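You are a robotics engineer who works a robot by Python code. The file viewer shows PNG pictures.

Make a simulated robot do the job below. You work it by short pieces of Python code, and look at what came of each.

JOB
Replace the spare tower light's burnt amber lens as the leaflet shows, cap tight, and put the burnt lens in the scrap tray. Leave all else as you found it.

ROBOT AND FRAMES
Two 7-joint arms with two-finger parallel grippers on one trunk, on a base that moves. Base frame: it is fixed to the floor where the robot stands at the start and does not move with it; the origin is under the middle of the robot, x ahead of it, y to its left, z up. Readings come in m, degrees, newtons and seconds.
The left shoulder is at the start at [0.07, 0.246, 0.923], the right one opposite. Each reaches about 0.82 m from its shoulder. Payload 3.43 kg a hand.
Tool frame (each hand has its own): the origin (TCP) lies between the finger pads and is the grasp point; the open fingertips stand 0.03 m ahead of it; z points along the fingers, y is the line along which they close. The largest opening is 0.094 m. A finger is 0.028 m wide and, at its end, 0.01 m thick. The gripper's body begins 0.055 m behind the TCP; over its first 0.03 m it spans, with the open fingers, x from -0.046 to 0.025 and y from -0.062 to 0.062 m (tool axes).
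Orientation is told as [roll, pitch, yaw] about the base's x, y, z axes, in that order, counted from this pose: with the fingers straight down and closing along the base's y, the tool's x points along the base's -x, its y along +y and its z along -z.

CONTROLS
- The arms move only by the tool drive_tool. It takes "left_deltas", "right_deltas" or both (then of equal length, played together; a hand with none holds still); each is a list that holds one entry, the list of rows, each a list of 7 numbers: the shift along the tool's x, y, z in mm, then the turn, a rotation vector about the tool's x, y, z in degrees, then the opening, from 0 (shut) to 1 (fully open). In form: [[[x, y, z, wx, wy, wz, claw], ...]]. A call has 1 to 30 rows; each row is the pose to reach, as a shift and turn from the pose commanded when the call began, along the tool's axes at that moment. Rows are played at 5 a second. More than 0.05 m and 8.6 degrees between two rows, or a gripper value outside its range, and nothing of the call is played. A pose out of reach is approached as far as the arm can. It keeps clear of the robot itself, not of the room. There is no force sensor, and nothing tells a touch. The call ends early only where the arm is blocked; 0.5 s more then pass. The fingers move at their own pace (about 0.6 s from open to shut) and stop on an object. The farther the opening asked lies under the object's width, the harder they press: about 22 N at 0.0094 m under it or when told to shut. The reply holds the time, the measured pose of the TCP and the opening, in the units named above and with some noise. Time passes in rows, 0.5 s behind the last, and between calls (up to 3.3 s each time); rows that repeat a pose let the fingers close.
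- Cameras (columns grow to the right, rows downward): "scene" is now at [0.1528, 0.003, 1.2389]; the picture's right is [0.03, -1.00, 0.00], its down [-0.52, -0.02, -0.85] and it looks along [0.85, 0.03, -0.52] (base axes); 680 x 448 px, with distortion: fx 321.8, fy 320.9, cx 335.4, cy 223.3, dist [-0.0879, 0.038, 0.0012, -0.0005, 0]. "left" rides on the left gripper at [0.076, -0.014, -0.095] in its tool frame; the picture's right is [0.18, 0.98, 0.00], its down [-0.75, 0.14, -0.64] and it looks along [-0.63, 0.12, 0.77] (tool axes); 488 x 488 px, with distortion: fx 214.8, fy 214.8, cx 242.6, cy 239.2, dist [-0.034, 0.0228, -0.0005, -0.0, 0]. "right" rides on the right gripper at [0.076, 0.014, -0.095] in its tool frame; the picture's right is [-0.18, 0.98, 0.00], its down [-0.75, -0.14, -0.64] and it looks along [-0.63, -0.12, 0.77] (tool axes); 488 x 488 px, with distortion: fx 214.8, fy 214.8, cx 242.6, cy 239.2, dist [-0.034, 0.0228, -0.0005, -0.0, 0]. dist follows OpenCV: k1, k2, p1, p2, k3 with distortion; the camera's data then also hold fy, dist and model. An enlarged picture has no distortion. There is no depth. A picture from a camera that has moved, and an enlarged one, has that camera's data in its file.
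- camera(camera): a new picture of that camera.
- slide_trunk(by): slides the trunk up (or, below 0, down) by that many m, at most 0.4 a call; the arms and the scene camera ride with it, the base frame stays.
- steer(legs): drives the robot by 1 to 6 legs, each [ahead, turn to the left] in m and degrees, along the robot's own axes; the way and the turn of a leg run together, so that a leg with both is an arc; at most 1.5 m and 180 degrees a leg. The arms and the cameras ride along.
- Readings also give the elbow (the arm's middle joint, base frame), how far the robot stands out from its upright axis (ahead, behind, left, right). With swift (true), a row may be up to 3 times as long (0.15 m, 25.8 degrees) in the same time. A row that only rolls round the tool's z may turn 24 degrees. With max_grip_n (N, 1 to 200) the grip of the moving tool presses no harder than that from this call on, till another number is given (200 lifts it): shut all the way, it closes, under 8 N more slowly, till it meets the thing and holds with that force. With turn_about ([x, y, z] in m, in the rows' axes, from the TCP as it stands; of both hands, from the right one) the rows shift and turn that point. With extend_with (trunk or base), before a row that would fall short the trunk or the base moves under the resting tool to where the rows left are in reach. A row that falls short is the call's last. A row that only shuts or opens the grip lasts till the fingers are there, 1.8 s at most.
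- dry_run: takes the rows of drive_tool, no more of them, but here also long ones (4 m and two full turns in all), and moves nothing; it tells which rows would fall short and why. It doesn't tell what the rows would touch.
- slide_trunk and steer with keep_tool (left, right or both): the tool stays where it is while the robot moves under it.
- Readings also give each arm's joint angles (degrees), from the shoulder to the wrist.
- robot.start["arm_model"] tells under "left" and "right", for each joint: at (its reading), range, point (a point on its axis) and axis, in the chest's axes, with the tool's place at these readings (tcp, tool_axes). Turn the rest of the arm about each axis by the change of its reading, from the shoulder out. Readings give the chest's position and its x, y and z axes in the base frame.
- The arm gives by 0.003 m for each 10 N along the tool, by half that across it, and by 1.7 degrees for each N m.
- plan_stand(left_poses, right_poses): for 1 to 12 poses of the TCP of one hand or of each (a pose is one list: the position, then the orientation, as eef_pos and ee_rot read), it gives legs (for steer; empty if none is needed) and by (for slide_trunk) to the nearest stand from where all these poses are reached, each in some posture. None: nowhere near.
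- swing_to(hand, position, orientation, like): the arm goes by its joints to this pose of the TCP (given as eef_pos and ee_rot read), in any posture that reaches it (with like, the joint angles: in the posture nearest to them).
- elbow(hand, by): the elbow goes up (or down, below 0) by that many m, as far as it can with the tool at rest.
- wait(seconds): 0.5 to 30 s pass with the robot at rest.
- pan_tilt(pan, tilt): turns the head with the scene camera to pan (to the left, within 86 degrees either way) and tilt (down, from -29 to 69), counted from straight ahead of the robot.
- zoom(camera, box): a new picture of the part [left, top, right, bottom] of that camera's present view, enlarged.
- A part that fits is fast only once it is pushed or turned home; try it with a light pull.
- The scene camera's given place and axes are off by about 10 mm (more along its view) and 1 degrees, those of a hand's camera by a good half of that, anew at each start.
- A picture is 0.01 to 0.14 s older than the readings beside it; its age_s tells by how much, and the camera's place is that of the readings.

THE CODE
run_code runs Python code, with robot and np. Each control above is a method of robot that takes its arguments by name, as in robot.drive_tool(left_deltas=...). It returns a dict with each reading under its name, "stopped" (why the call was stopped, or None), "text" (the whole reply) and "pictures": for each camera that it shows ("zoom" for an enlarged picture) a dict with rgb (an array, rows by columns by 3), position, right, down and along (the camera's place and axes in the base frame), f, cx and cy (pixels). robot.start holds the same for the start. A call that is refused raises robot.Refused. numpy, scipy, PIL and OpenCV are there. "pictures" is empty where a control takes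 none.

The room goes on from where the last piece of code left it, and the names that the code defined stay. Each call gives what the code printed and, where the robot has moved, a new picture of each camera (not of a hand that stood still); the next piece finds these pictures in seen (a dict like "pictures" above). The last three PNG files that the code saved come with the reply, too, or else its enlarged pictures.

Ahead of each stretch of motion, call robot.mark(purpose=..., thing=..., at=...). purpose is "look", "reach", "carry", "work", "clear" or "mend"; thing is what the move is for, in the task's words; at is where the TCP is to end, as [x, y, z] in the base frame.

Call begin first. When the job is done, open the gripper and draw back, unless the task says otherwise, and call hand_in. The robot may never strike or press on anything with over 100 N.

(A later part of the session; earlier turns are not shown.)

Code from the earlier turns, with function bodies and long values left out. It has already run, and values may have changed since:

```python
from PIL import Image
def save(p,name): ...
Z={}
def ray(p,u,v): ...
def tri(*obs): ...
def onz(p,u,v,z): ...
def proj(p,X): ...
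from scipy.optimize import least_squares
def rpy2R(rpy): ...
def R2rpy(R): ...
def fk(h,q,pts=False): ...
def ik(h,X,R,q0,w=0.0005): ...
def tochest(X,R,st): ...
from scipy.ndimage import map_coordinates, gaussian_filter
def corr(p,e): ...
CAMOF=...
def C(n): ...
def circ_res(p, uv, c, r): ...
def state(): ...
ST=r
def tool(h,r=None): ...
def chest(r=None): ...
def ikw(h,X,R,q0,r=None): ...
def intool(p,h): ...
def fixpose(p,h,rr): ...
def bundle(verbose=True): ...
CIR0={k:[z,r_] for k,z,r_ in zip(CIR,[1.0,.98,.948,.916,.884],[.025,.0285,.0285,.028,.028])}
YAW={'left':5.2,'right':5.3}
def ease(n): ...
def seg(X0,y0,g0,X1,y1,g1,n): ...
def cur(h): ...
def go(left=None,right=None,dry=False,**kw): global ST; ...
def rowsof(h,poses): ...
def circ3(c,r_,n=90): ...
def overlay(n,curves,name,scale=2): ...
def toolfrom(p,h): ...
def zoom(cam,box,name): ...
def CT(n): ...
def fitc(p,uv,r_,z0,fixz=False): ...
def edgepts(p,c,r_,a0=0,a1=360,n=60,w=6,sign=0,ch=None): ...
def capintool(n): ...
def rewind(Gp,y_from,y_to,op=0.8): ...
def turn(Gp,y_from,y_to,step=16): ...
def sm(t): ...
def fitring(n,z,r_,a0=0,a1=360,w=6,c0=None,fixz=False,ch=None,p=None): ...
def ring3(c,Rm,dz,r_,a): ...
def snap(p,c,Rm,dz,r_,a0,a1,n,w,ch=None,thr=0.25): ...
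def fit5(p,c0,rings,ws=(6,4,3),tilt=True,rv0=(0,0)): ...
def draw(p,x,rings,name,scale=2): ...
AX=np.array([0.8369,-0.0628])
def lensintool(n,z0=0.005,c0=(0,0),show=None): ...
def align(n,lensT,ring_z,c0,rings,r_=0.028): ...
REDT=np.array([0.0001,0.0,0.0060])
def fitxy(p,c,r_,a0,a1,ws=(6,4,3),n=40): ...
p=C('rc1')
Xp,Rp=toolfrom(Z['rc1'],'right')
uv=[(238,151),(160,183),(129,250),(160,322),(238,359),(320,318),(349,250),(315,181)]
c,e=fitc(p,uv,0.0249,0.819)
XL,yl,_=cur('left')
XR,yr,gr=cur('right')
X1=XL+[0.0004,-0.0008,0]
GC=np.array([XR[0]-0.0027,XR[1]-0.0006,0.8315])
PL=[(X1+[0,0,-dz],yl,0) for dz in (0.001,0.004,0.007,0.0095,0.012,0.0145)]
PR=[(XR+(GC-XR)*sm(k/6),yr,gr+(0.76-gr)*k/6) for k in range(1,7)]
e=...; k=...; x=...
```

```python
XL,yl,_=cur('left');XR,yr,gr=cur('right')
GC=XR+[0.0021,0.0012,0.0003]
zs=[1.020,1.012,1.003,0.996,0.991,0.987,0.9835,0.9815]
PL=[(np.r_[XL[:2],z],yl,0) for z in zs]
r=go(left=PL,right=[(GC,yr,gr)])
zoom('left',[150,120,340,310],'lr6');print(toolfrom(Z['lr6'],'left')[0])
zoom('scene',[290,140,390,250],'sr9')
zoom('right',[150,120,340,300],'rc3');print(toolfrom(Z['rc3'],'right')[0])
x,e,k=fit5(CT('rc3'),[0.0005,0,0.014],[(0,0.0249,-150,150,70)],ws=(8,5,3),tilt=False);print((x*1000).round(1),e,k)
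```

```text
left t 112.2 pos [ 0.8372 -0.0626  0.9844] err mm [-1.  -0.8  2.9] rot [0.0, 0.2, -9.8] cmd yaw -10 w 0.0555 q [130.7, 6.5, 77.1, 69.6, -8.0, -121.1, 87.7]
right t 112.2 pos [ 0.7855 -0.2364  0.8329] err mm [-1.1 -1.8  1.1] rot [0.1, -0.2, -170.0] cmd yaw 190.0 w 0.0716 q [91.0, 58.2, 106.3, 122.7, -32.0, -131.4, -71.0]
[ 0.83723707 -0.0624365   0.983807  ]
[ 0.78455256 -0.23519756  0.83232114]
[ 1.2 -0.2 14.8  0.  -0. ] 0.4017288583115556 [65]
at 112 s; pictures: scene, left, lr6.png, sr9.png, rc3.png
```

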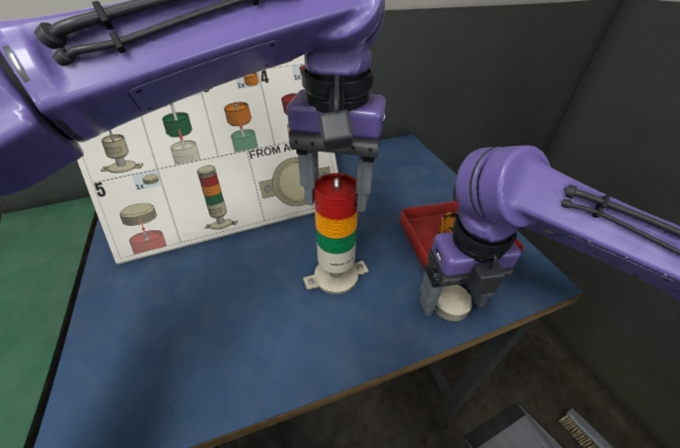

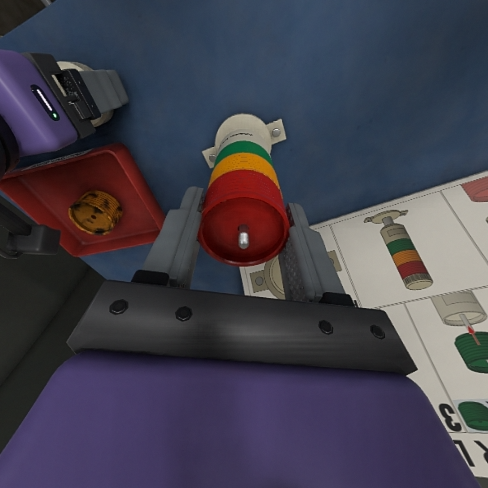

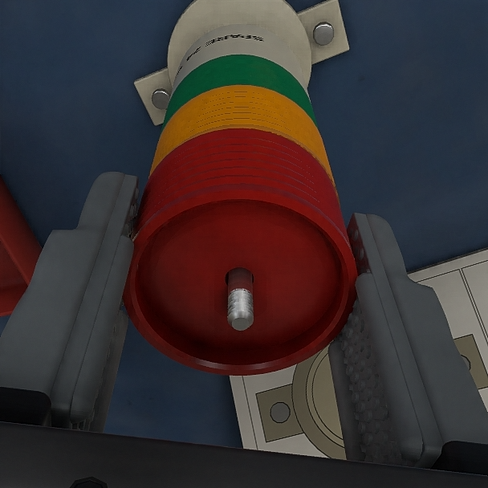

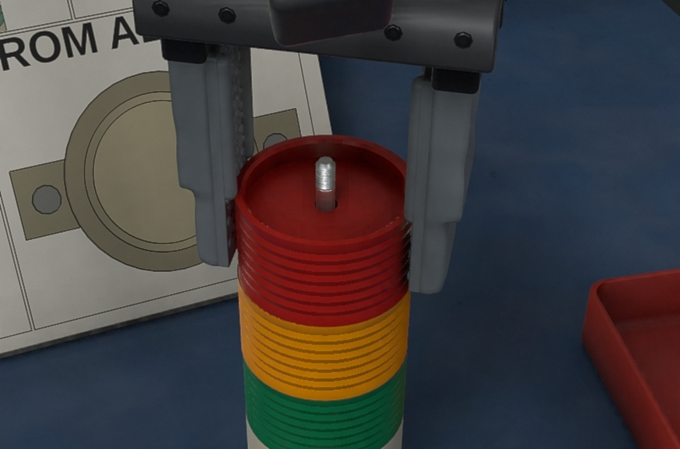

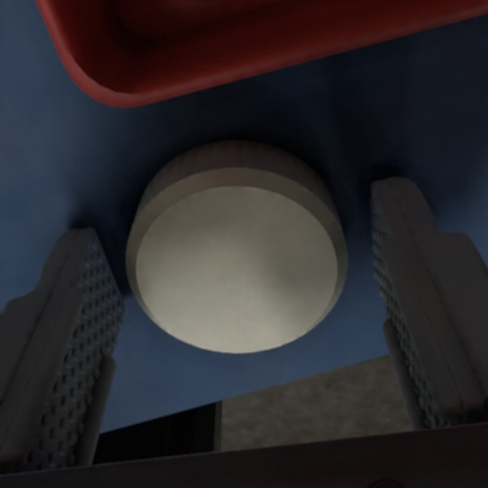

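```python
XL,yl,_=cur('left');XR,yr,gr=cur('right')
X1=np.r_[XL[:2],0.9845];GC=XR+[0.0013,0.0002,-0.0003]
robot.mark(purpose='reach',thing='cap',at=GC.tolist())
r=go(left=[(X1,yl,0),(X1,yl,0.85),(X1,yl,0.85)],right=[(GC,yr,gr),(GC,yr,gr),(GC,yr,0)])
zoom('right',[150,120,340,300],'rc4');print(toolfrom(Z['rc4'],'right')[0])
x,e,k=fit5(CT('rc4'),[0.0005,0,0.014],[(0,0.0249,-150,150,70)],ws=(6,4,3),tilt=False);print((x*1000).round(1),e,k)
CAPH=x[:3].copy()
XL,yl,gl=cur('left');XR,yr,gr=cur('right')
YS=280
AXR=np.array([0.8357,-0.0615])
d=rpy2R([0,0,YS])@CAPH
CUP=np.r_[AXR-d[:2],1.030];print(CUP)
PARK=np.array([0.78,0.19,1.07])
PL=[];PR=[];n=17
for k in range(1,n+1):
    b=sm((k-2)/9)
    PL.append((np.r_[XL[:2]+(PARK[:2]-XL[:2])*b,XL[2]+(PARK[2]-XL[2])*sm(k/5)],yl+(-18-yl)*b,gl))
    c=sm((k-7)/9)
    PR.append((np.r_[XR[:2]+(CUP[:2]-XR[:2])*c,XR[2]+(1.048-XR[2])*sm(k/11)-0.018*sm((k-14)/3)],yr+(YS-yr)*np.clip((k-3)/12,0,1),0))
for a,b in zip(PL,PR): print(a[0].round(3),round(a[1]),b[0].round(3),round(b[1]),np.linalg.norm(a[0][:2]-b[0][:2]).round(3),np.linalg.norm(AX-b[0][:2]).round(3))
go(left=PL,right=PR,dry=True)
go(right=PR+[(CUP+[0,0,-0.014],YS-40*k,0) for k in range(0,11)],left=PL,dry=True)
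```

```text
left t 113.6 pos [ 0.8362 -0.0617  0.9853] err mm [-2.   0.1  0.8] rot [0.0, 0.2, -9.8] cmd yaw -10 w 0.0802 q [130.9, 6.7, 77.0, 69.9, -7.9, -121.0, 87.6]
right t 113.6 pos [ 0.7866 -0.2368  0.8316] err mm [-1.3 -2.4  0.1] rot [0.1, -0.2, -170.0] cmd yaw 190.0 w 0.0552 q [91.0, 57.8, 106.2, 122.2, -32.1, -131.4, -71.1]
[ 0.78693844 -0.2350287   0.83271444]
[-1.  -0.3 14.7  0.  -0. ] 0.3591362251726867 [65]
[ 0.83577247 -0.06046797  1.03      ]
[ 0.838 -0.062  0.993] -10 [ 0.788 -0.234  0.837] 190 0.18 0.178
[ 0.838 -0.062  1.015] -10 [ 0.788 -0.234  0.85 ] 190 0.18 0.178
[ 0.836 -0.053  1.04 ] -10 [ 0.788 -0.234  0.871] 190 0.188 0.178
[ 0.831 -0.03   1.061] -11 [ 0.788 -0.234  0.897] 198 0.209 0.178
[0.823 0.003 1.07 ] -12 [ 0.788 -0.234  0.925] 205 0.24 0.178
[0.814 0.043 1.07 ] -13 [ 0.788 -0.234  0.954] 212 0.279 0.178
[0.804 0.085 1.07 ] -15 [ 0.788 -0.234  0.983] 220 0.32 0.178
[0.795 0.125 1.07 ] -16 [ 0.79  -0.228  1.008] 228 0.353 0.172
[0.787 0.158 1.07 ] -17 [ 0.794 -0.212  1.029] 235 0.371 0.156
[0.782 0.181 1.07 ] -18 [ 0.8   -0.189  1.043] 242 0.371 0.132
[0.78 0.19 1.07] -18 [ 0.808 -0.162  1.048] 250 0.353 0.103
[0.78 0.19 1.07] -18 [ 0.816 -0.133  1.048] 258 0.325 0.073
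[0.78 0.19 1.07] -18 [ 0.823 -0.106  1.048] 265 0.299 0.045
[0.78 0.19 1.07] -18 [ 0.83  -0.082  1.048] 272 0.277 0.021
[0.78 0.19 1.07] -18 [ 0.834 -0.066  1.043] 280 0.262 0.005
[0.78 0.19 1.07] -18 [ 0.836 -0.06   1.035] 280 0.257 0.003
[0.78 0.19 1.07] -18 [ 0.836 -0.06   1.03 ] 280 0.257 0.003
every row is in reach
right hand would fall short: row 28 (row 28: the arm would meet the robot's body; short by 0.001 m and 8.0 degrees; the last pose is in reach with the trunk moved by 0.3 m; with extend_with the robot looks for a place from which the rows are in reach)
at 114 s; pictures: scene, right, left, rc4.png
```

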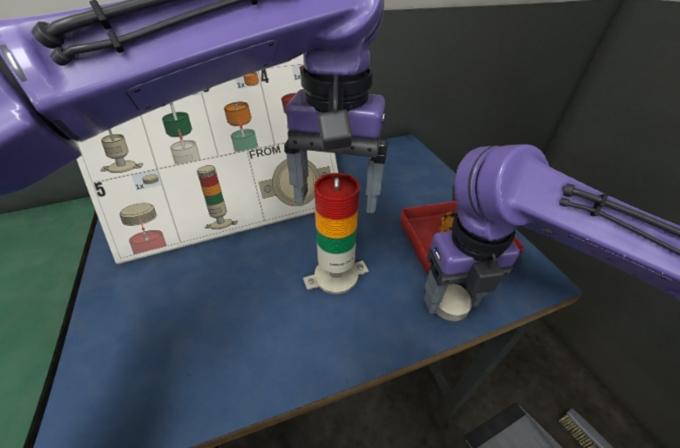

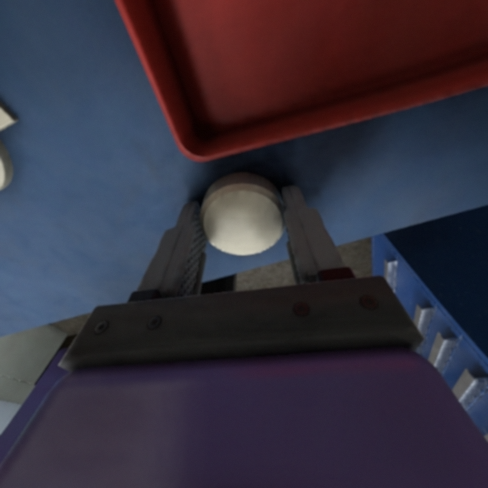

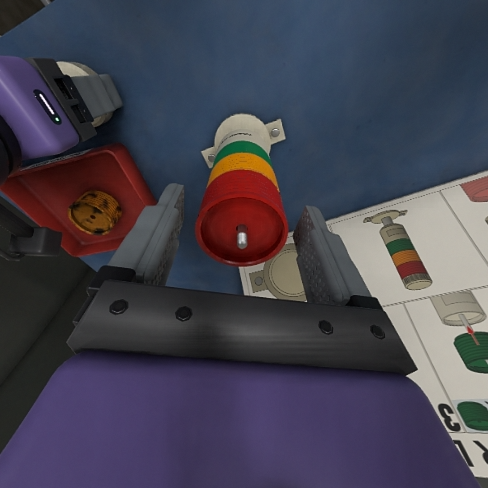

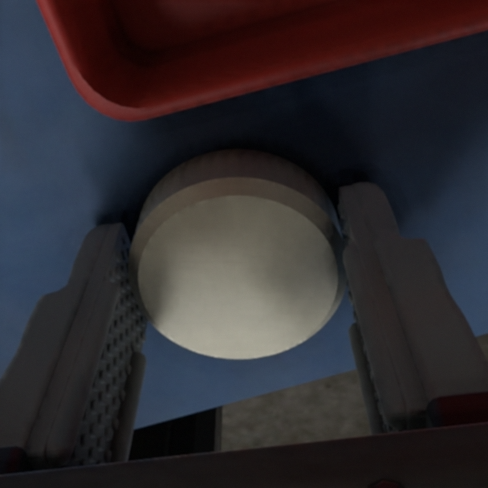

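```python
robot.mark(purpose='carry',thing='cap',at=CUP.tolist())
r=go(left=PL,right=PR)
zoom('right',[150,110,340,300],'rc5');print(toolfrom(Z['rc5'],'right')[0])
zoom('scene',[290,135,390,235],'sc5')
def capalign(n):
    x,e,k=fit5(CT(n),CAPH,[(0,0.0249,-150,150,70)],ws=(5,4,3),tilt=False);print('cap in tool',(x[:3]*1000).round(1),round(e,2),k)
    Xp,Rp=toolfrom(Z[n],CAMOF[n]);hole=Xp+Rp@(x[:3]+[0,0,0.0188]);a=R2rpy(Rp)[2]+180;out=[]
    for kk in ('redbot','ambbot','grnbot'):
        c,e,k=fitxy(C(n),[*Xp[:2],CIR0[kk][0]-0.0015],0.028,a-45,a+45);out.append((((c[:2]-hole[:2])*1000).round(2).tolist(),e,k))
    print(n,'hole',hole.round(4),'tower-hole',out)
for n in ('rg1','rg2','rg3','rc5'):
    try: capalign(n)
    except Exception as ex: print(n,ex)
```

```text
left t 117.5 pos [0.7777 0.19   1.0707] err mm [-2.3 -0.   0.7] rot [0.1, 0.0, -17.8] cmd yaw -18.0 w 0.0802 q [147.6, 42.8, 69.3, 86.3, 10.3, -148.1, 81.1]
right t 117.5 pos [ 0.8358 -0.061   1.0283] err mm [ 0.  -0.5 -1.7] rot [0.0, 0.2, -80.0] cmd yaw 280.0 w 0.0552 q [120.8, 13.5, 98.5, 70.2, -3.4, -149.8, -148.9]
[ 0.83476495 -0.06086591  1.02961119]
cap in tool [-1.7 -0.3 13.7] 0.39 [63]
rg1 hole [ 0.8362 -0.0619  0.9845] tower-hole [([0.57, -2.66], 0.67, 20), ([-6.6, -7.48], 0.9, 21), ([-5.36, -7.34], 0.63, 28)]
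cap in tool [-0.8 -0.3 15.4] 0.39 [64]
rg2 hole [ 0.8353 -0.0633  0.9869] tower-hole [([-0.88, -2.15], 0.69, 21), ([0.44, 1.47], 0.33, 37), ([-0.34, 1.18], 0.02, 40)]
cap in tool [-0.8 -0.3 15.4] 0.37 [64]
rg3 hole [ 0.8357 -0.0633  0.9905] tower-hole [([-0.11, 0.72], 0.3, 37), ([0.01, 0.58], 0.46, 31), ([-0.84, 0.11], 0.16, 39)]
cap in tool [-0.9 -0.3 14.5] 0.46 [66]
rc5 hole [ 0.8346 -0.0618  0.9964] tower-hole [([-1.41, -1.12], 1.02, 15), ([-2.23, -0.38], 1.08, 16), ([1.22, -2.02], 0.09, 33)]
at 117 s; pictures: scene, right, left, rc5.png, sc5.png
```

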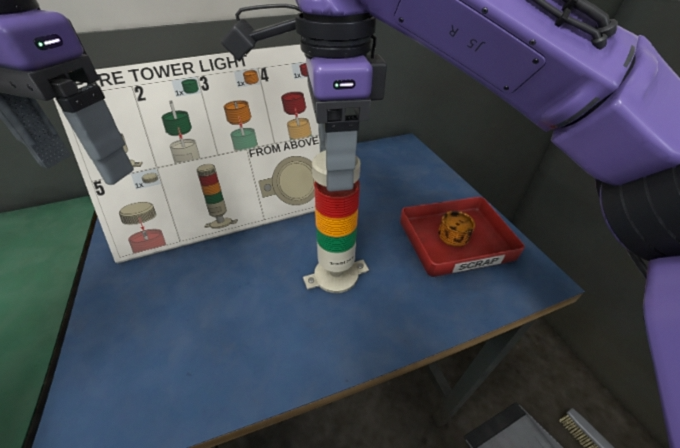

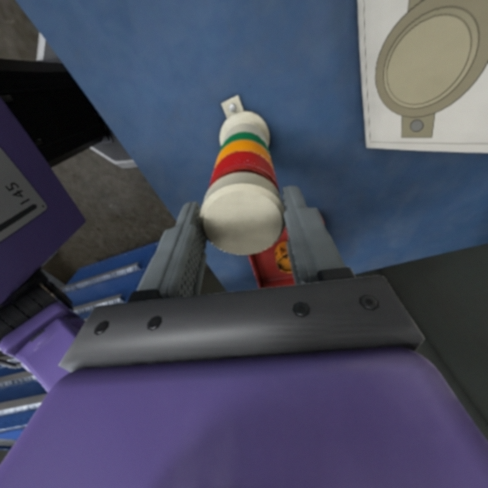

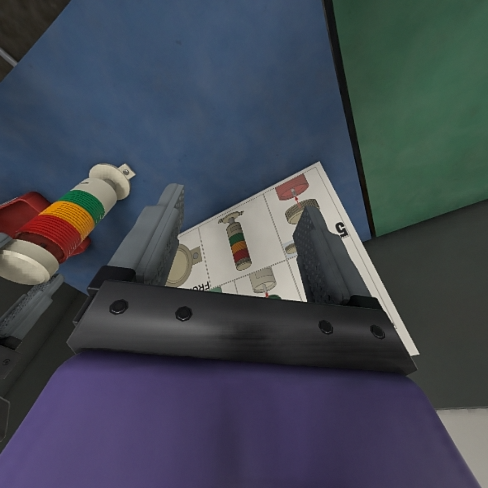

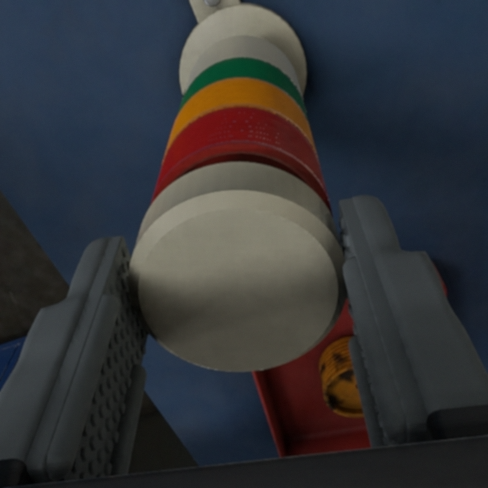

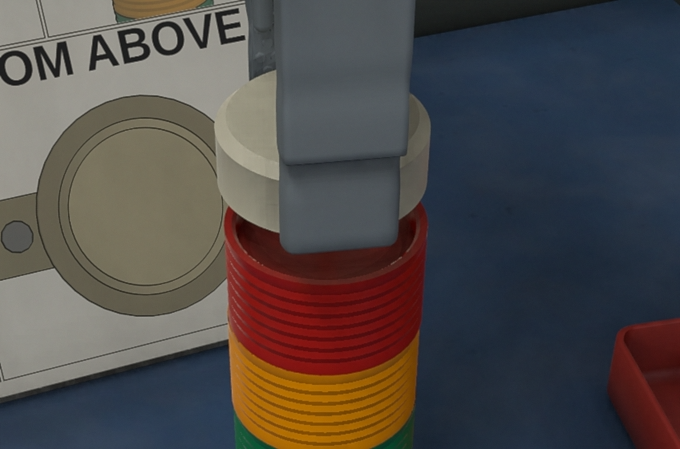

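```python
def fitxy(p,c,r_,a0,a1,ws=(10,5,3),n=40,ch=None):
    c=np.array(c,float)
    for w in ws:
        E=snap(p,c,np.eye(3),0,r_,a0,a1,n,w,ch,0.1)
        s=least_squares(lambda q:circ_res(p,E[:,1:],[*q,c[2]],r_),c[:2],x_scale=.001,loss='soft_l1',f_scale=.5);c[:2]=s.x
    return c,round(float(np.median(np.abs(s.fun))),2),len(E)
def capalign(n):
    x,e,k=fit5(CT(n),CAPH,[(0,0.0249,-150,150,70)],ws=(5,4,3),tilt=False);print('cap in tool',(x[:3]*1000).round(1),round(e,2),k)
    Xp,Rp=toolfrom(Z[n],CAMOF[n]);hole=Xp+Rp@(x[:3]+[0,0,0.0188]);a=R2rpy(Rp)[2]+180;out=[]
    for kk,ch in (('redbot',[0,1,0]),('ambbot',[-1,0,0]),('grnbot',[.7,0,.7])):
        c,e,k=fitxy(C(n),[*Xp[:2],CIR0[kk][0]-0.0015],0.028,a-50,a+50,ch=ch);out.append((((c[:2]-hole[:2])*1000).round(2).tolist(),e,k))
    print(n,'hole',hole.round(4),'tower-hole',out)
for n in ('rg1','rg3','rc5'): capalign(n)
zoom('left',[0,180,120,300],'lc5')
```

```text
cap in tool [-1.7 -0.3 13.7] 0.39 [63]
rg1 hole [ 0.8362 -0.0619  0.9845] tower-hole [([-0.14, 1.07], 0.25, 39), ([-0.08, 0.37], 0.26, 40), ([-0.29, 1.29], 0.03, 40)]
cap in tool [-0.8 -0.3 15.4] 0.37 [64]
rg3 hole [ 0.8357 -0.0633  0.9905] tower-hole [([-1.13, -0.07], 0.24, 38), ([-0.13, -0.17], 0.44, 40), ([-0.85, 0.11], 0.19, 40)]
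cap in tool [-0.9 -0.3 14.5] 0.46 [66]
rc5 hole [ 0.8346 -0.0618  0.9964] tower-hole [([0.67, -2.01], 0.2, 40), ([0.68, -1.42], 0.01, 40), ([1.15, -2.03], 0.01, 40)]
at 117 s; pictures: lc5.png
```

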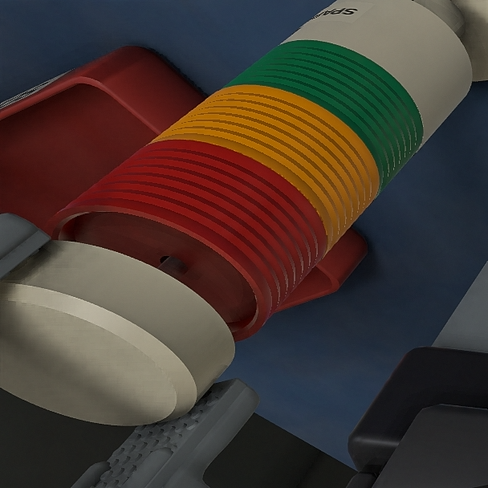

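```python
XR,yr,gr=cur('right')
X1=XR+[0.0009,-0.0011,0]
robot.mark(purpose='work',thing='cap',at=[X1[0],X1[1],1.012])
r=go(right=[(np.r_[X1[:2],z],yr,0) for z in (1.0295,1.027,1.0245,1.022,1.0195,1.0175,1.016)])
zoom('right',[150,110,340,300],'rc6');capalign('rc6')
zoom('scene',[290,140,390,230],'sc6')
```

```text
right t 119.1 pos [ 0.8382 -0.0617  1.0182] err mm [ 1.5 -0.1  2.2] rot [0.0, 0.2, -80.1] cmd yaw 280.0 w 0.0552 q [119.0, 14.5, 99.3, 72.3, -5.8, -148.4, -149.2]
cap in tool [-0.8 -0.3 14.8] 0.4 [66]
rc6 hole [ 0.8364 -0.0617  0.9844] tower-hole [([-0.25, -1.11], 0.01, 40), ([-0.16, -0.48], 0.0, 40), ([0.33, -1.08], 0.04, 40)]
at 119 s; pictures: scene, right, rc6.png, sc6.png
```

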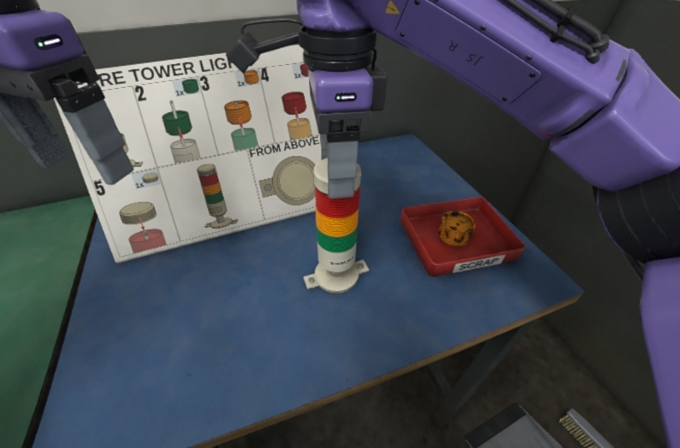

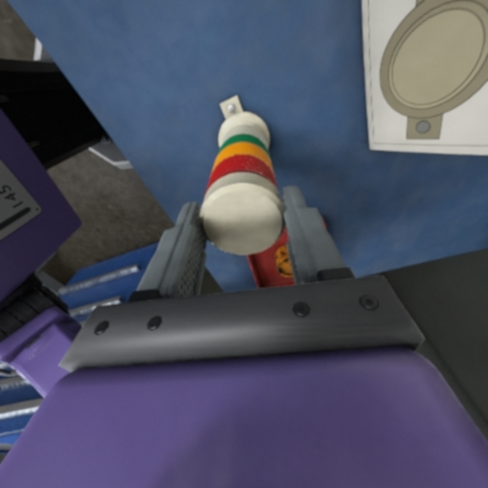

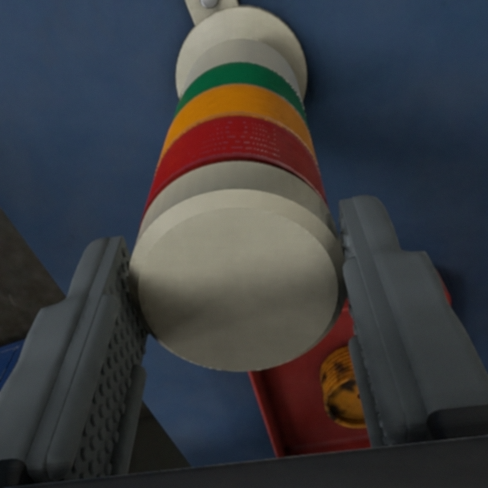

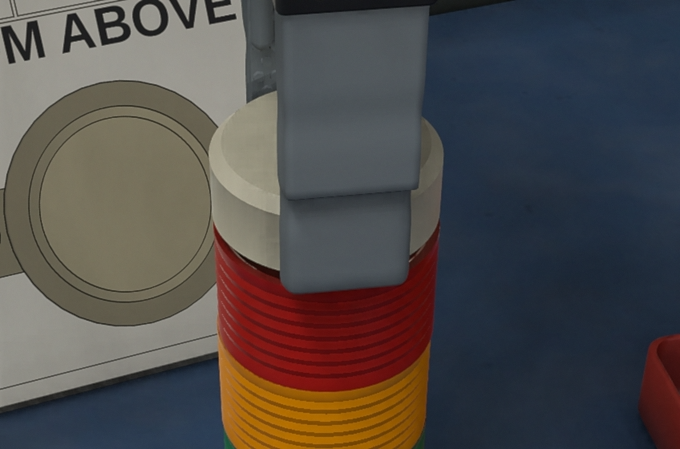

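```python
GS=np.array([0.8362,-0.0617,1.015])
P=turn(GS,280,-100,step=15);print(len(P))
go(right=P,dry=True)
r=go(right=P)
zoom('right',[150,110,340,300],'rc7');capalign('rc7')
zoom('scene',[290,140,390,230],'sc7')
```

```text
27
every row is in reach
right t 125.1 pos [ 0.8373 -0.0613  1.0173] err mm [1.1 0.4 2.3] rot [-0.1, 0.0, -100.2] cmd yaw -100.0 w 0.0552 q [164.6, -12.5, 23.0, 72.5, 39.4, -107.3, 165.0]
cap in tool [-0.9 -0.3 14.9] 0.41 [64]
rc7 hole [ 0.8359 -0.0613  0.983 ] tower-hole [([-0.44, -1.01], 0.24, 40), ([-0.39, -0.47], 0.01, 40), ([-0.03, -1.12], 0.04, 40)]
at 125 s; pictures: scene, right, rc7.png, sc7.png
```

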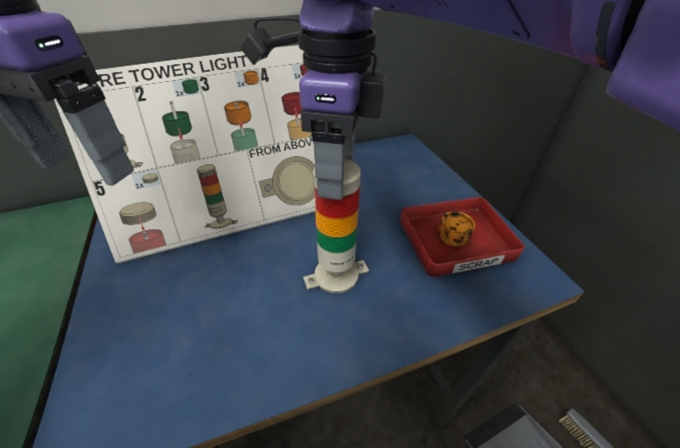

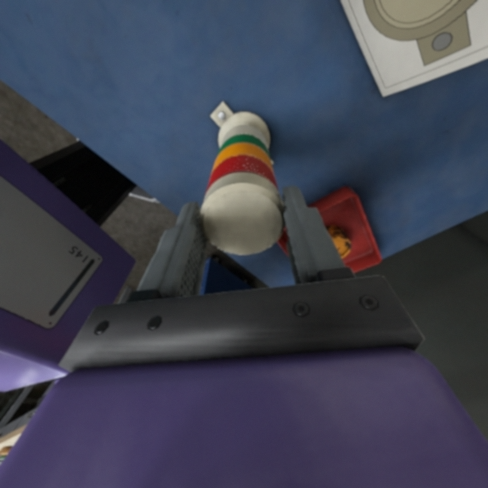

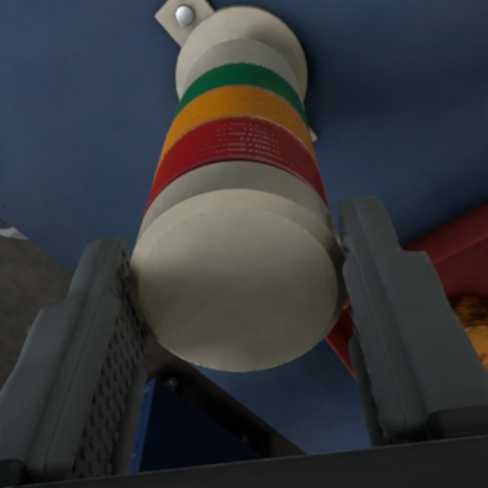

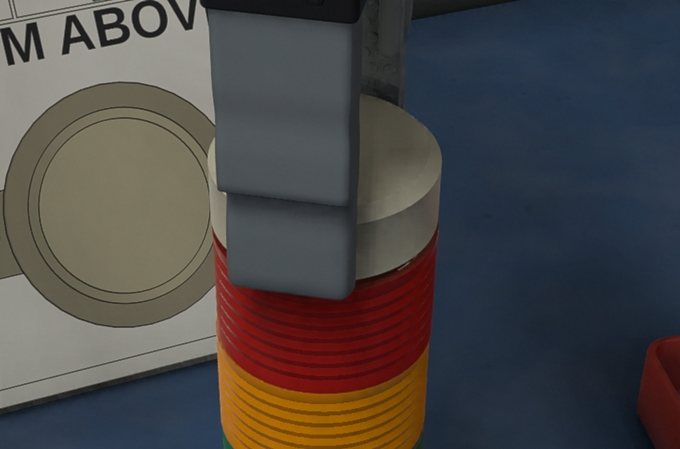

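```python
GS=np.array([0.8362,-0.0617,1.015])
P=rewind(GS,-100,284)
go(right=P,dry=True)
r=go(right=P)
zoom('right',[150,110,340,300],'rc8');capalign('rc8')
GS=GS+[0,0,-0.0012]
r=go(right=turn(GS,284,-100,step=16))
zoom('right',[150,110,340,300],'rc9');capalign('rc9')
zoom('scene',[290,140,390,230],'sc9')
```

```text
every row is in reach
right t 130.9 pos [ 0.8371 -0.0625  1.0155] err mm [ 0.9 -0.8  0.5] rot [-0.1, -0.2, -75.8] cmd yaw 284 w 0.0551 q [117.4, 14.1, 101.2, 72.6, -5.4, -151.2, -150.3]
cap in tool [-0.7 -0.3 14. ] 0.28 [65]
rc8 hole [ 0.8362 -0.0626  0.9832] tower-hole [([-0.22, -0.88], 0.23, 40), ([-0.24, -0.33], 0.0, 40), ([0.23, -0.97], 0.21, 40)]
right t 136.7 pos [ 0.8374 -0.0624  1.0154] err mm [ 1.2 -0.7  1.6] rot [-0.1, 0.1, -99.8] cmd yaw -100.0 w 0.0551 q [164.4, -11.5, 24.1, 72.9, 37.9, -106.8, 165.3]
cap in tool [-0.5 -0.3 13.9] 0.36 [56]
rc9 hole [ 0.8368 -0.0612  0.9823] tower-hole [([-0.59, -1.16], 0.25, 40), ([-0.48, -0.65], 0.03, 40), ([-0.14, -1.3], 0.13, 40)]
at 137 s; pictures: scene, rc8.png, rc9.png, sc9.png
```

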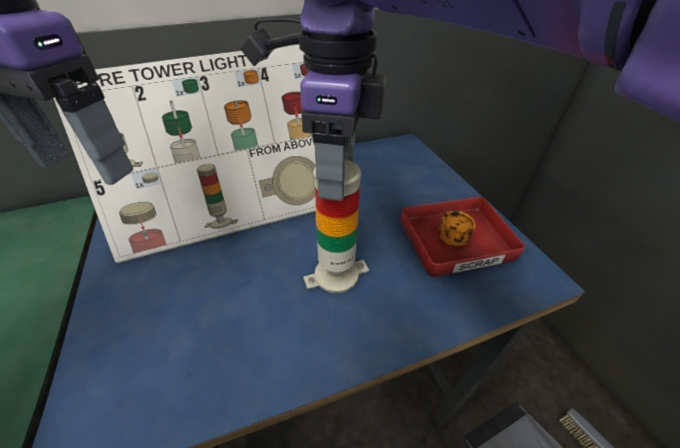

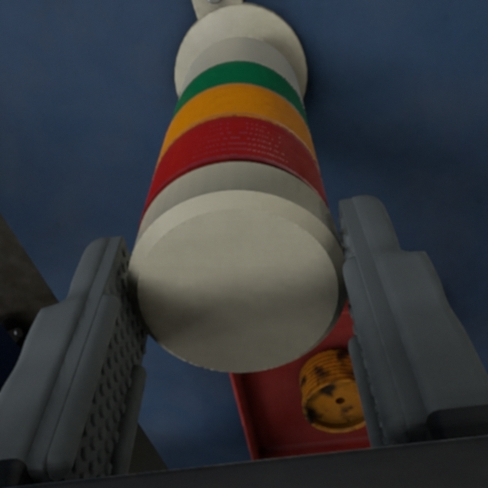

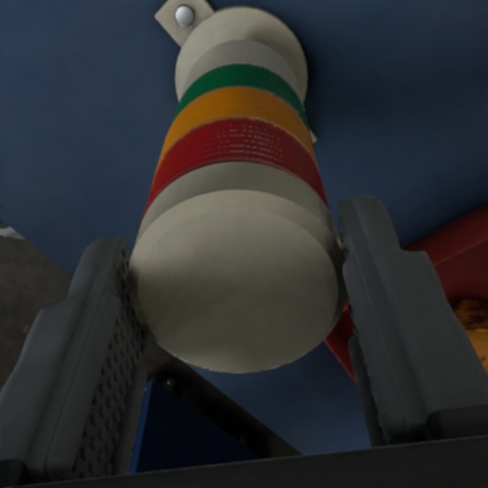

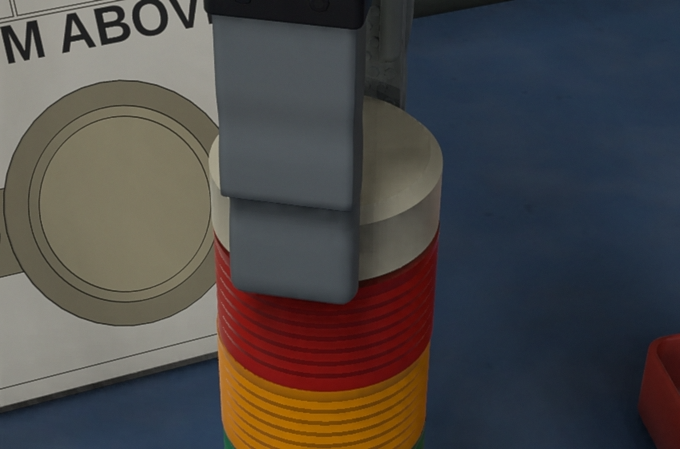

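```python
GS=np.array([0.8362,-0.0617,1.014])
r=go(right=rewind(GS,-100,284))
GS=GS+[0,0,-0.0012]
r=go(right=turn(GS,284,-100,step=16))
zoom('right',[150,110,340,300],'rc10');capalign('rc10')
zoom('scene',[290,140,390,230],'sc10')
```

```text
right t 142.3 pos [ 0.8365 -0.0623  1.0151] err mm [ 0.3 -0.6  1.1] rot [0.0, -0.3, -75.8] cmd yaw 284 w 0.0547 q [116.3, 14.0, 102.7, 72.9, -5.2, -152.9, -148.6]
right t 148.1 pos [ 0.8368 -0.0626  1.0134] err mm [ 0.6 -0.9  0.6] rot [0.1, 0.0, -99.9] cmd yaw -100.0 w 0.0547 q [165.3, -13.3, 22.2, 73.2, 40.0, -106.6, 163.7]
cap in tool [-0.8 -0.3 13.5] 0.39 [57]
rc10 hole [ 0.8349 -0.0622  0.9803] tower-hole [([-0.44, -0.73], 0.26, 40), ([-0.35, -0.25], 0.0, 40), ([0.08, -0.94], 0.02, 40)]
at 148 s; pictures: scene, rc10.png, sc10.png
```

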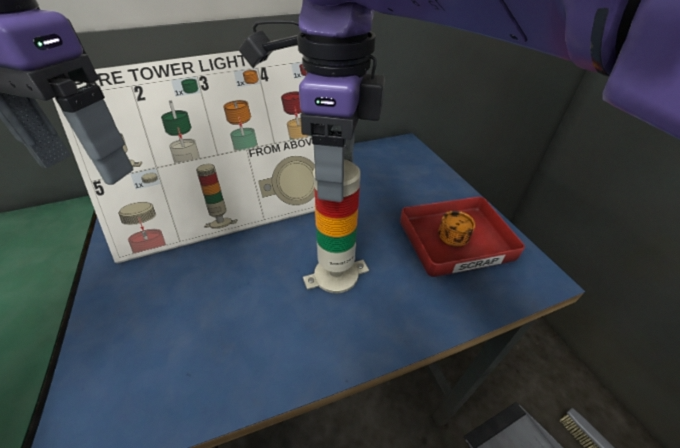

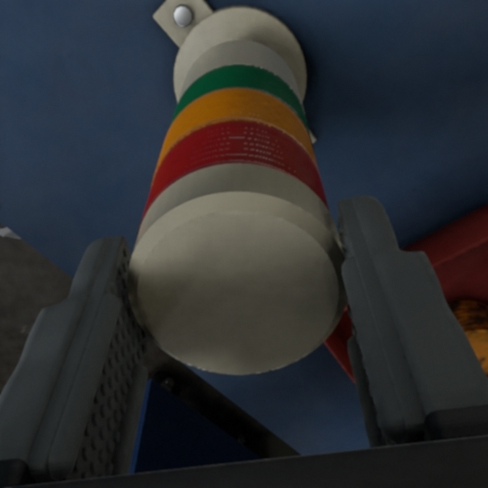

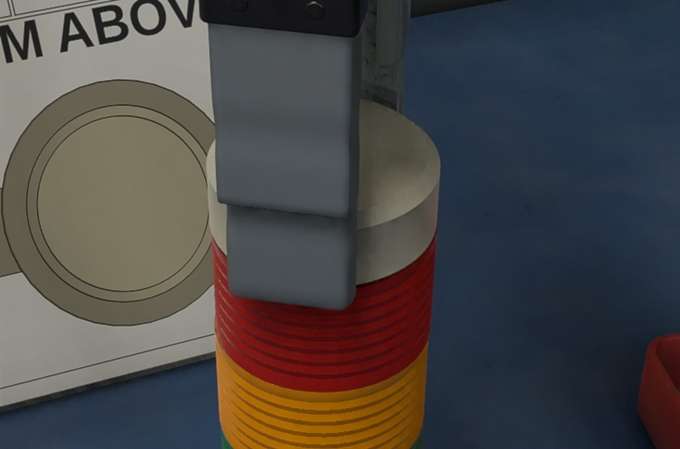

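```python
GS=np.array([0.8362,-0.0617,1.0132])
r=go(right=rewind(GS,-100,284))
GS=GS+[0,0,-0.001]
r=go(right=turn(GS,284,90,step=16))
def lag():
    y=ST['right_ee_rot'][2];return ((y-YAW['right']+180)%360)-180
print('lag',lag())
zoom('right',[150,110,340,300],'rc11');capalign('rc11')
zoom('scene',[290,140,390,230],'sc11')
```

```text
right t 153.8 pos [ 0.8377 -0.0626  1.0151] err mm [ 1.5 -0.9  1.9] rot [0.0, -0.1, -75.7] cmd yaw 284 w 0.0547 q [116.2, 14.3, 102.7, 73.2, -5.5, -152.6, -148.8]
right t 157.1 pos [ 0.8381 -0.0624  1.0149] err mm [ 1.9 -0.7  2.7] rot [0.1, -0.2, 90.3] cmd yaw 90.0 w 0.0547 q [153.7, 3.7, 46.3, 73.1, 14.6, -110.0, -7.4]
lag 0.30000000000001137
cap in tool [ 0.1 -0.2 14.2] 0.86 [56]
rc11 hole [ 0.837  -0.0619  0.9802] tower-hole [([-0.59, 0.3], 0.12, 40), ([-0.78, 0.52], 0.01, 40), ([-0.45, 0.77], 0.02, 40)]
at 157 s; pictures: scene, right, rc11.png, sc11.png
```

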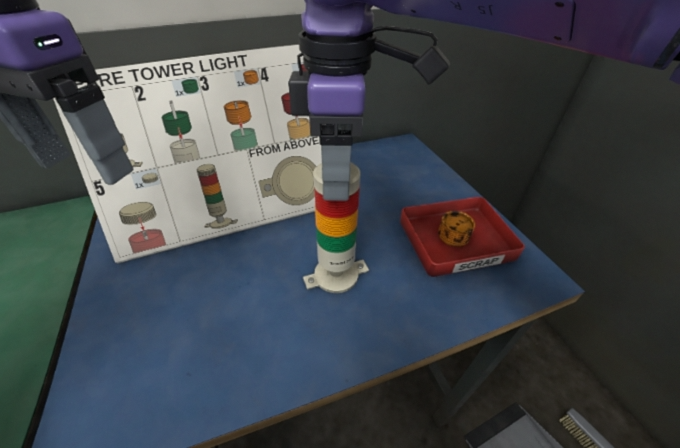

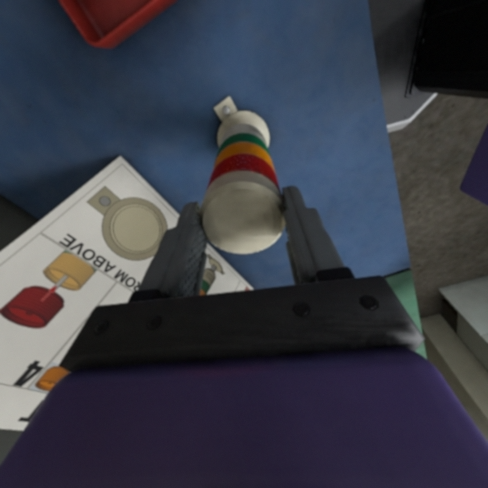

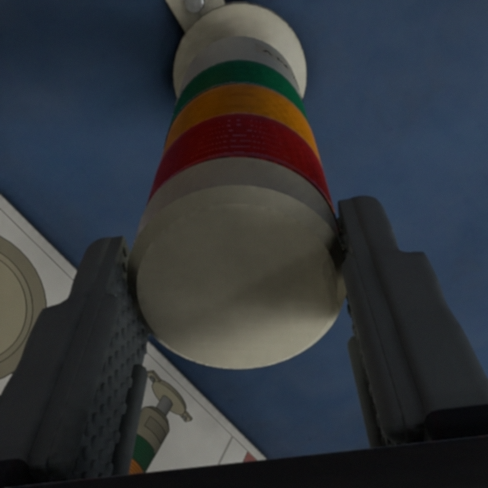

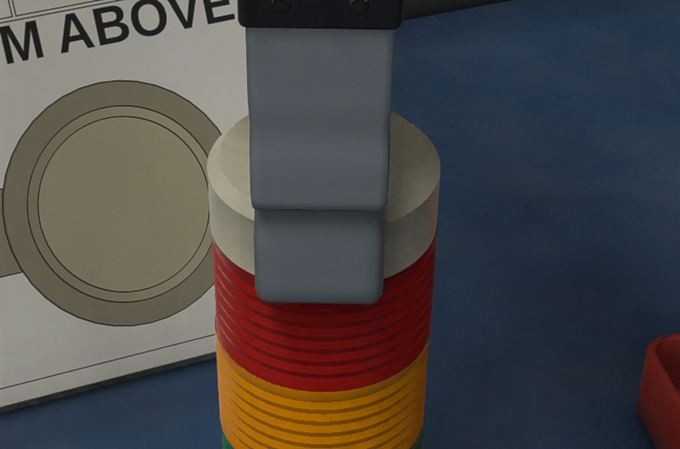

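```python
tot=1342
while YAW['right']>-95:
    y=YAW['right'];y1=max(y-48,-102)
    r=go(right=[(GS,float(v),0) for v in np.linspace(y,y1,6)[1:]]);tot+=y-y1
    print('total',tot,'lag',round(lag(),2))
    if lag()>0.9 or r['stopped']: break
zoom('right',[150,110,340,300],'rc12');capalign('rc12')
zoom('scene',[290,140,390,230],'sc12')
```

```text
right t 158.8 pos [ 0.8383 -0.0624  1.0147] err mm [ 2.1 -0.7  2.5] rot [0.0, 0.0, 41.7] cmd yaw 42.0 w 0.0547 q [160.2, -4.1, 34.0, 73.1, 26.5, -107.0, 31.1]
total 1390.0 lag -0.3
right t 160.4 pos [ 0.8384 -0.0628  1.0146] err mm [ 2.2 -1.1  2.4] rot [0.1, -0.2, -5.9] cmd yaw -6.0 w 0.0547 q [162.1, -6.9, 30.1, 73.3, 30.6, -106.3, 75.5]
total 1438.0 lag 0.1
right t 161.9 pos [ 0.8343 -0.0602  1.0135] err mm [-1.9  1.5  1.3] rot [0.1, 0.0, -52.9] cmd yaw -54.0 w 0.0549 q [162.2, -6.8, 30.4, 73.4, 30.5, -106.3, 122.8]
total 1486.0 lag 1.1
cap in tool [-2.6 -0.2 14.7] 0.36 [60]
rc12 hole [ 0.8358 -0.0625  0.9796] tower-hole [([-0.07, -0.65], 0.23, 40), ([-0.16, -0.18], 0.01, 40), ([0.48, -0.7], 0.01, 40)]
at 162 s; pictures: scene, right, rc12.png, sc12.png
```

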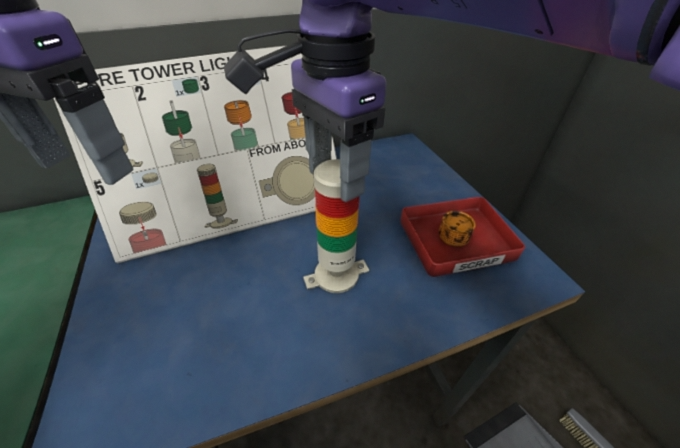

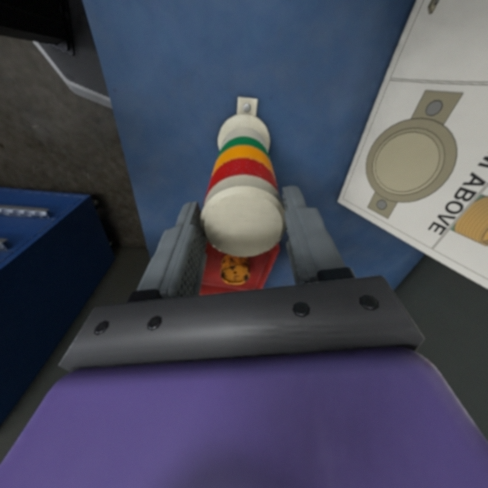

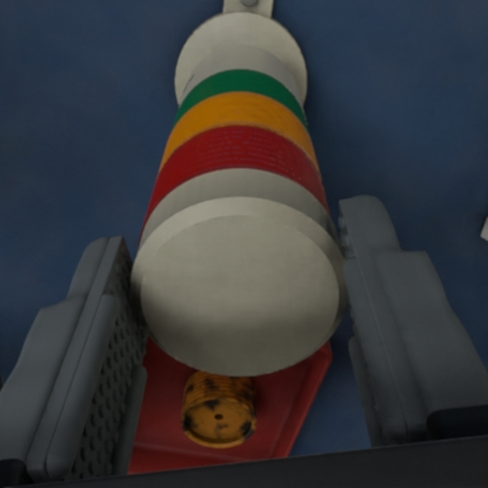

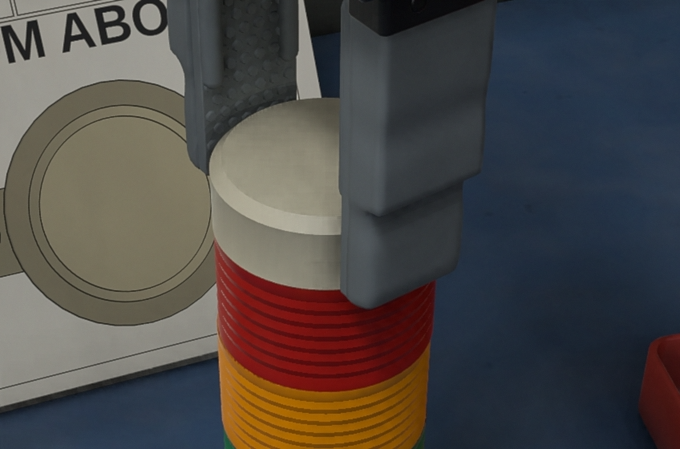

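```python
zoom('scene',[305,158,368,200],'t1')
y=YAW['right']
r=go(right=[(GS,y-4,0),(GS,y-8,0),(GS,y-11,0)]);print('lag',lag())
zoom('scene',[305,158,368,200],'t2')
zoom('right',[150,110,340,300],'rc13');capalign('rc13')
def enh(n):
    g=np.asarray(Z[n]['rgb']).astype(float).mean(2);g=gaussian_filter(g,1.5);d=g-gaussian_filter(g,8)
    return np.clip(128+d*22,0,255).astype(np.uint8)
Image.fromarray(np.vstack([enh('t1')[100:400],enh('t2')[100:400]])).save('cmp.png')
```

```text
right t 162.9 pos [ 0.8375 -0.0626  1.0137] err mm [ 1.3 -0.9  1.5] rot [0.1, 0.1, -64.5] cmd yaw -65.0 w 0.0553 q [162.1, -6.8, 30.3, 73.3, 30.5, -106.3, 134.2]
lag 0.5
cap in tool [-0.7 -0.2 14.6] 0.32 [64]
rc13 hole [ 0.8364 -0.0618  0.9795] tower-hole [([-0.11, -0.75], 0.26, 40), ([-0.05, -0.26], 0.01, 40), ([0.57, -0.86], 0.21, 40)]
at 163 s; pictures: scene, right, t2.png, rc13.png, cmp.png
```

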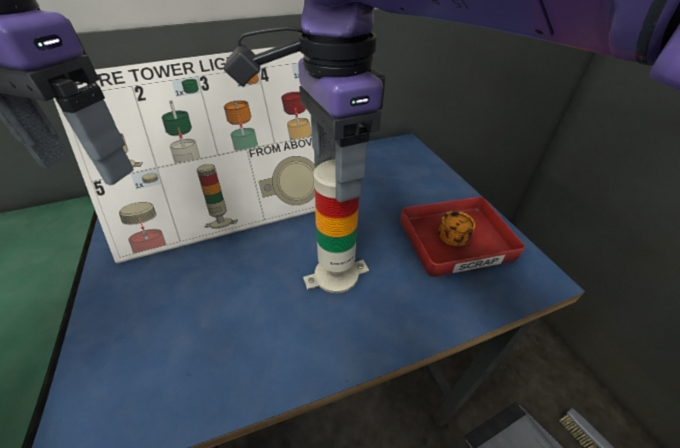

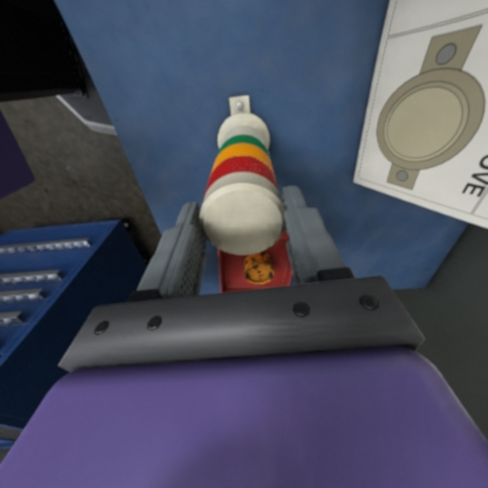

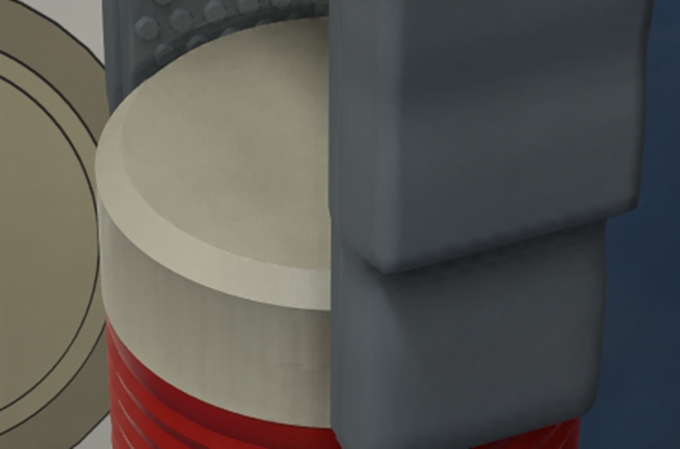

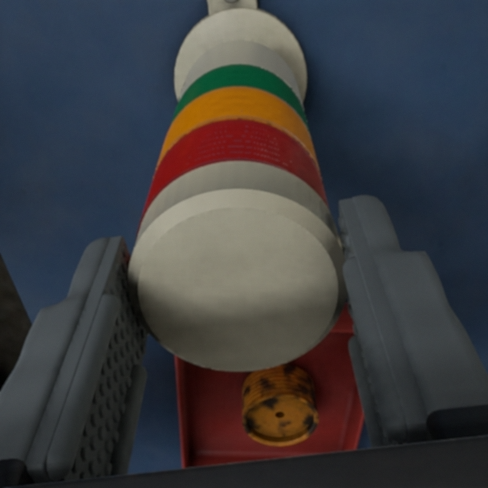

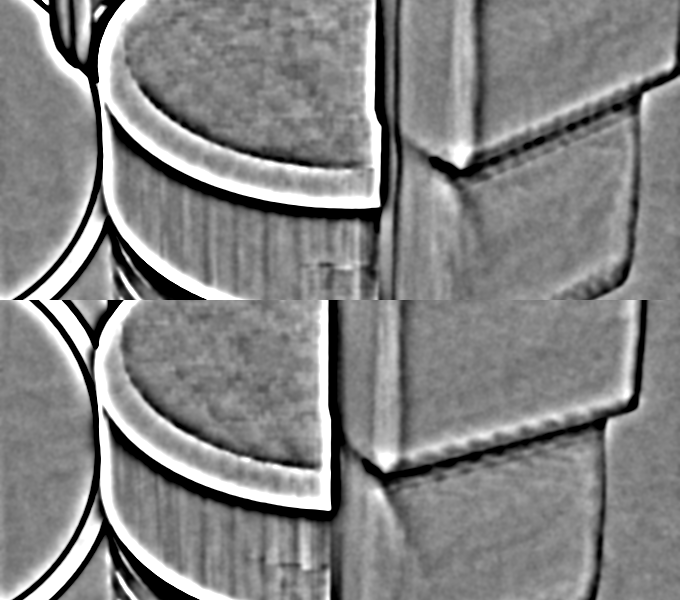

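```python
def topmap(n,c,ang,rs):
    p=C(n);g=np.asarray(Z[n]['rgb']).astype(float).mean(2);g=gaussian_filter(g,2)-gaussian_filter(g,9)
    A,Rr_=np.meshgrid(np.radians(ang),rs);X=np.stack([c[0]+Rr_*np.cos(A),c[1]+Rr_*np.sin(A),np.full(A.shape,c[2])],-1).reshape(-1,3)
    uv=proj(p,X);return map_coordinates(g,[uv[:,1],uv[:,0]],order=1).reshape(A.shape)
cs={}
for n in ('t1','t2'):
    cs[n]=fitxy(C(n),[0.837,-0.0618,0.9995],0.0249,60,175,ws=(14,8,4))[0];print(cs[n])
ang=np.arange(55,135,1.);rs=np.arange(0.008,0.020,0.0004)
a=topmap('t1',cs['t1'],ang,rs)
print([(d,round(np.corrcoef(a.ravel(),topmap('t2',cs['t2'],ang+d,rs).ravel())[0,1],2)) for d in range(-14,7,1)])
```

```text
[ 0.8369253  -0.06103362  0.9995    ]
[ 0.83688678 -0.06117689  0.9995    ]
[(-14, np.float64(0.05)), (-13, np.float64(0.08)), (-12, np.float64(0.1)), (-11, np.float64(0.1)), (-10, np.float64(0.09)), (-9, np.float64(0.07)), (-8, np.float64(0.04)), (-7, np.float64(0.0)), (-6, np.float64(-0.02)), (-5, np.float64(-0.04)), (-4, np.float64(-0.05)), (-3, np.float64(-0.06)), (-2, np.float64(-0.06)), (-1, np.float64(-0.06)), (0, np.float64(-0.07)), (1, np.float64(-0.08)), (2, np.float64(-0.08)), (3, np.float64(-0.07)), (4, np.float64(-0.05)), (5, np.float64(-0.02)), (6, np.float64(0.01))]
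at 163 s; pictures: none, as the robot has not moved
```

```python
zoom('scene',[305,158,368,200],'t3');cs['t3']=cs['t2']
def sidemap(n,c,ang):
    p=C(n);g=np.asarray(Z[n]['rgb']).astype(float).mean(2)
    A,Hh=np.meshgrid(np.radians(ang),np.arange(0.005,0.0165,0.0003));X=np.stack([c[0]+0.0285*np.cos(A),c[1]+0.0285*np.sin(A),c[2]-Hh],-1).reshape(-1,3)
    uv=proj(p,X);v=map_coordinates(g,[uv[:,1],uv[:,0]],order=1).reshape(A.shape).mean(0)
    return gaussian_filter(v,1)-gaussian_filter(v,12)
ang=np.arange(118,168,.25)
a=sidemap('t2',cs['t2'],ang)
for n in ('t1','t3'):
    print(n,[(float(d),round(float(np.corrcoef(a[12:-12],sidemap(n,cs[n],ang+d)[12:-12])[0,1]),2)) for d in np.arange(-3,14,.5)])
a=topmap('t2',cs['t2'],np.arange(55,135,1.),rs);print('top repeat',np.corrcoef(a.ravel(),topmap('t3',cs['t2'],np.arange(55,135,1.),rs).ravel())[0,1])
import matplotlib; matplotlib.use('Agg'); import matplotlib.pyplot as plt
plt.figure(figsize=(10,4))
for i,n in enumerate(('t1','t2','t3')): plt.plot(ang,sidemap(n,cs[n],ang)+i*3,label=n)
plt.legend();plt.grid();plt.savefig('cmp.png')
```

```text
t1 [(-3.0, -0.19), (-2.5, -0.16), (-2.0, -0.1), (-1.5, 0.04), (-1.0, 0.29), (-0.5, 0.62), (0.0, 0.85), (0.5, 0.75), (1.0, 0.38), (1.5, 0.0), (2.0, -0.22), (2.5, -0.3), (3.0, -0.31), (3.5, -0.33), (4.0, -0.37), (4.5, -0.4), (5.0, -0.39), (5.5, -0.28), (6.0, -0.03), (6.5, 0.26), (7.0, 0.45), (7.5, 0.44), (8.0, 0.28), (8.5, 0.08), (9.0, -0.03), (9.5, -0.03), (10.0, -0.03), (10.5, -0.1), (11.0, -0.18), (11.5, -0.2), (12.0, -0.18), (12.5, -0.11), (13.0, 0.03), (13.5, 0.2)]
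t3 [(-3.0, -0.31), (-2.5, -0.23), (-2.0, -0.13), (-1.5, 0.04), (-1.0, 0.34), (-0.5, 0.75), (0.0, 0.99), (0.5, 0.81), (1.0, 0.4), (1.5, 0.05), (2.0, -0.16), (2.5, -0.29), (3.0, -0.36), (3.5, -0.35), (4.0, -0.27), (4.5, -0.22), (5.0, -0.2), (5.5, -0.13), (6.0, 0.04), (6.5, 0.25), (7.0, 0.37), (7.5, 0.33), (8.0, 0.17), (8.5, -0.03), (9.0, -0.19), (9.5, -0.24), (10.0, -0.19), (10.5, -0.1), (11.0, -0.01), (11.5, 0.05), (12.0, 0.08), (12.5, 0.11), (13.0, 0.15), (13.5, 0.15)]
top repeat 0.9607314985845886
Traceback (most recent call last):
  File "code82", line 13, in <module>
    import matplotlib; matplotlib.use('Agg'); import matplotlib.pyplot as plt
    ^^^^^^^^^^^^^^^^^
ModuleNotFoundError: No module named 'matplotlib'
at 163 s; pictures: t3.png
```

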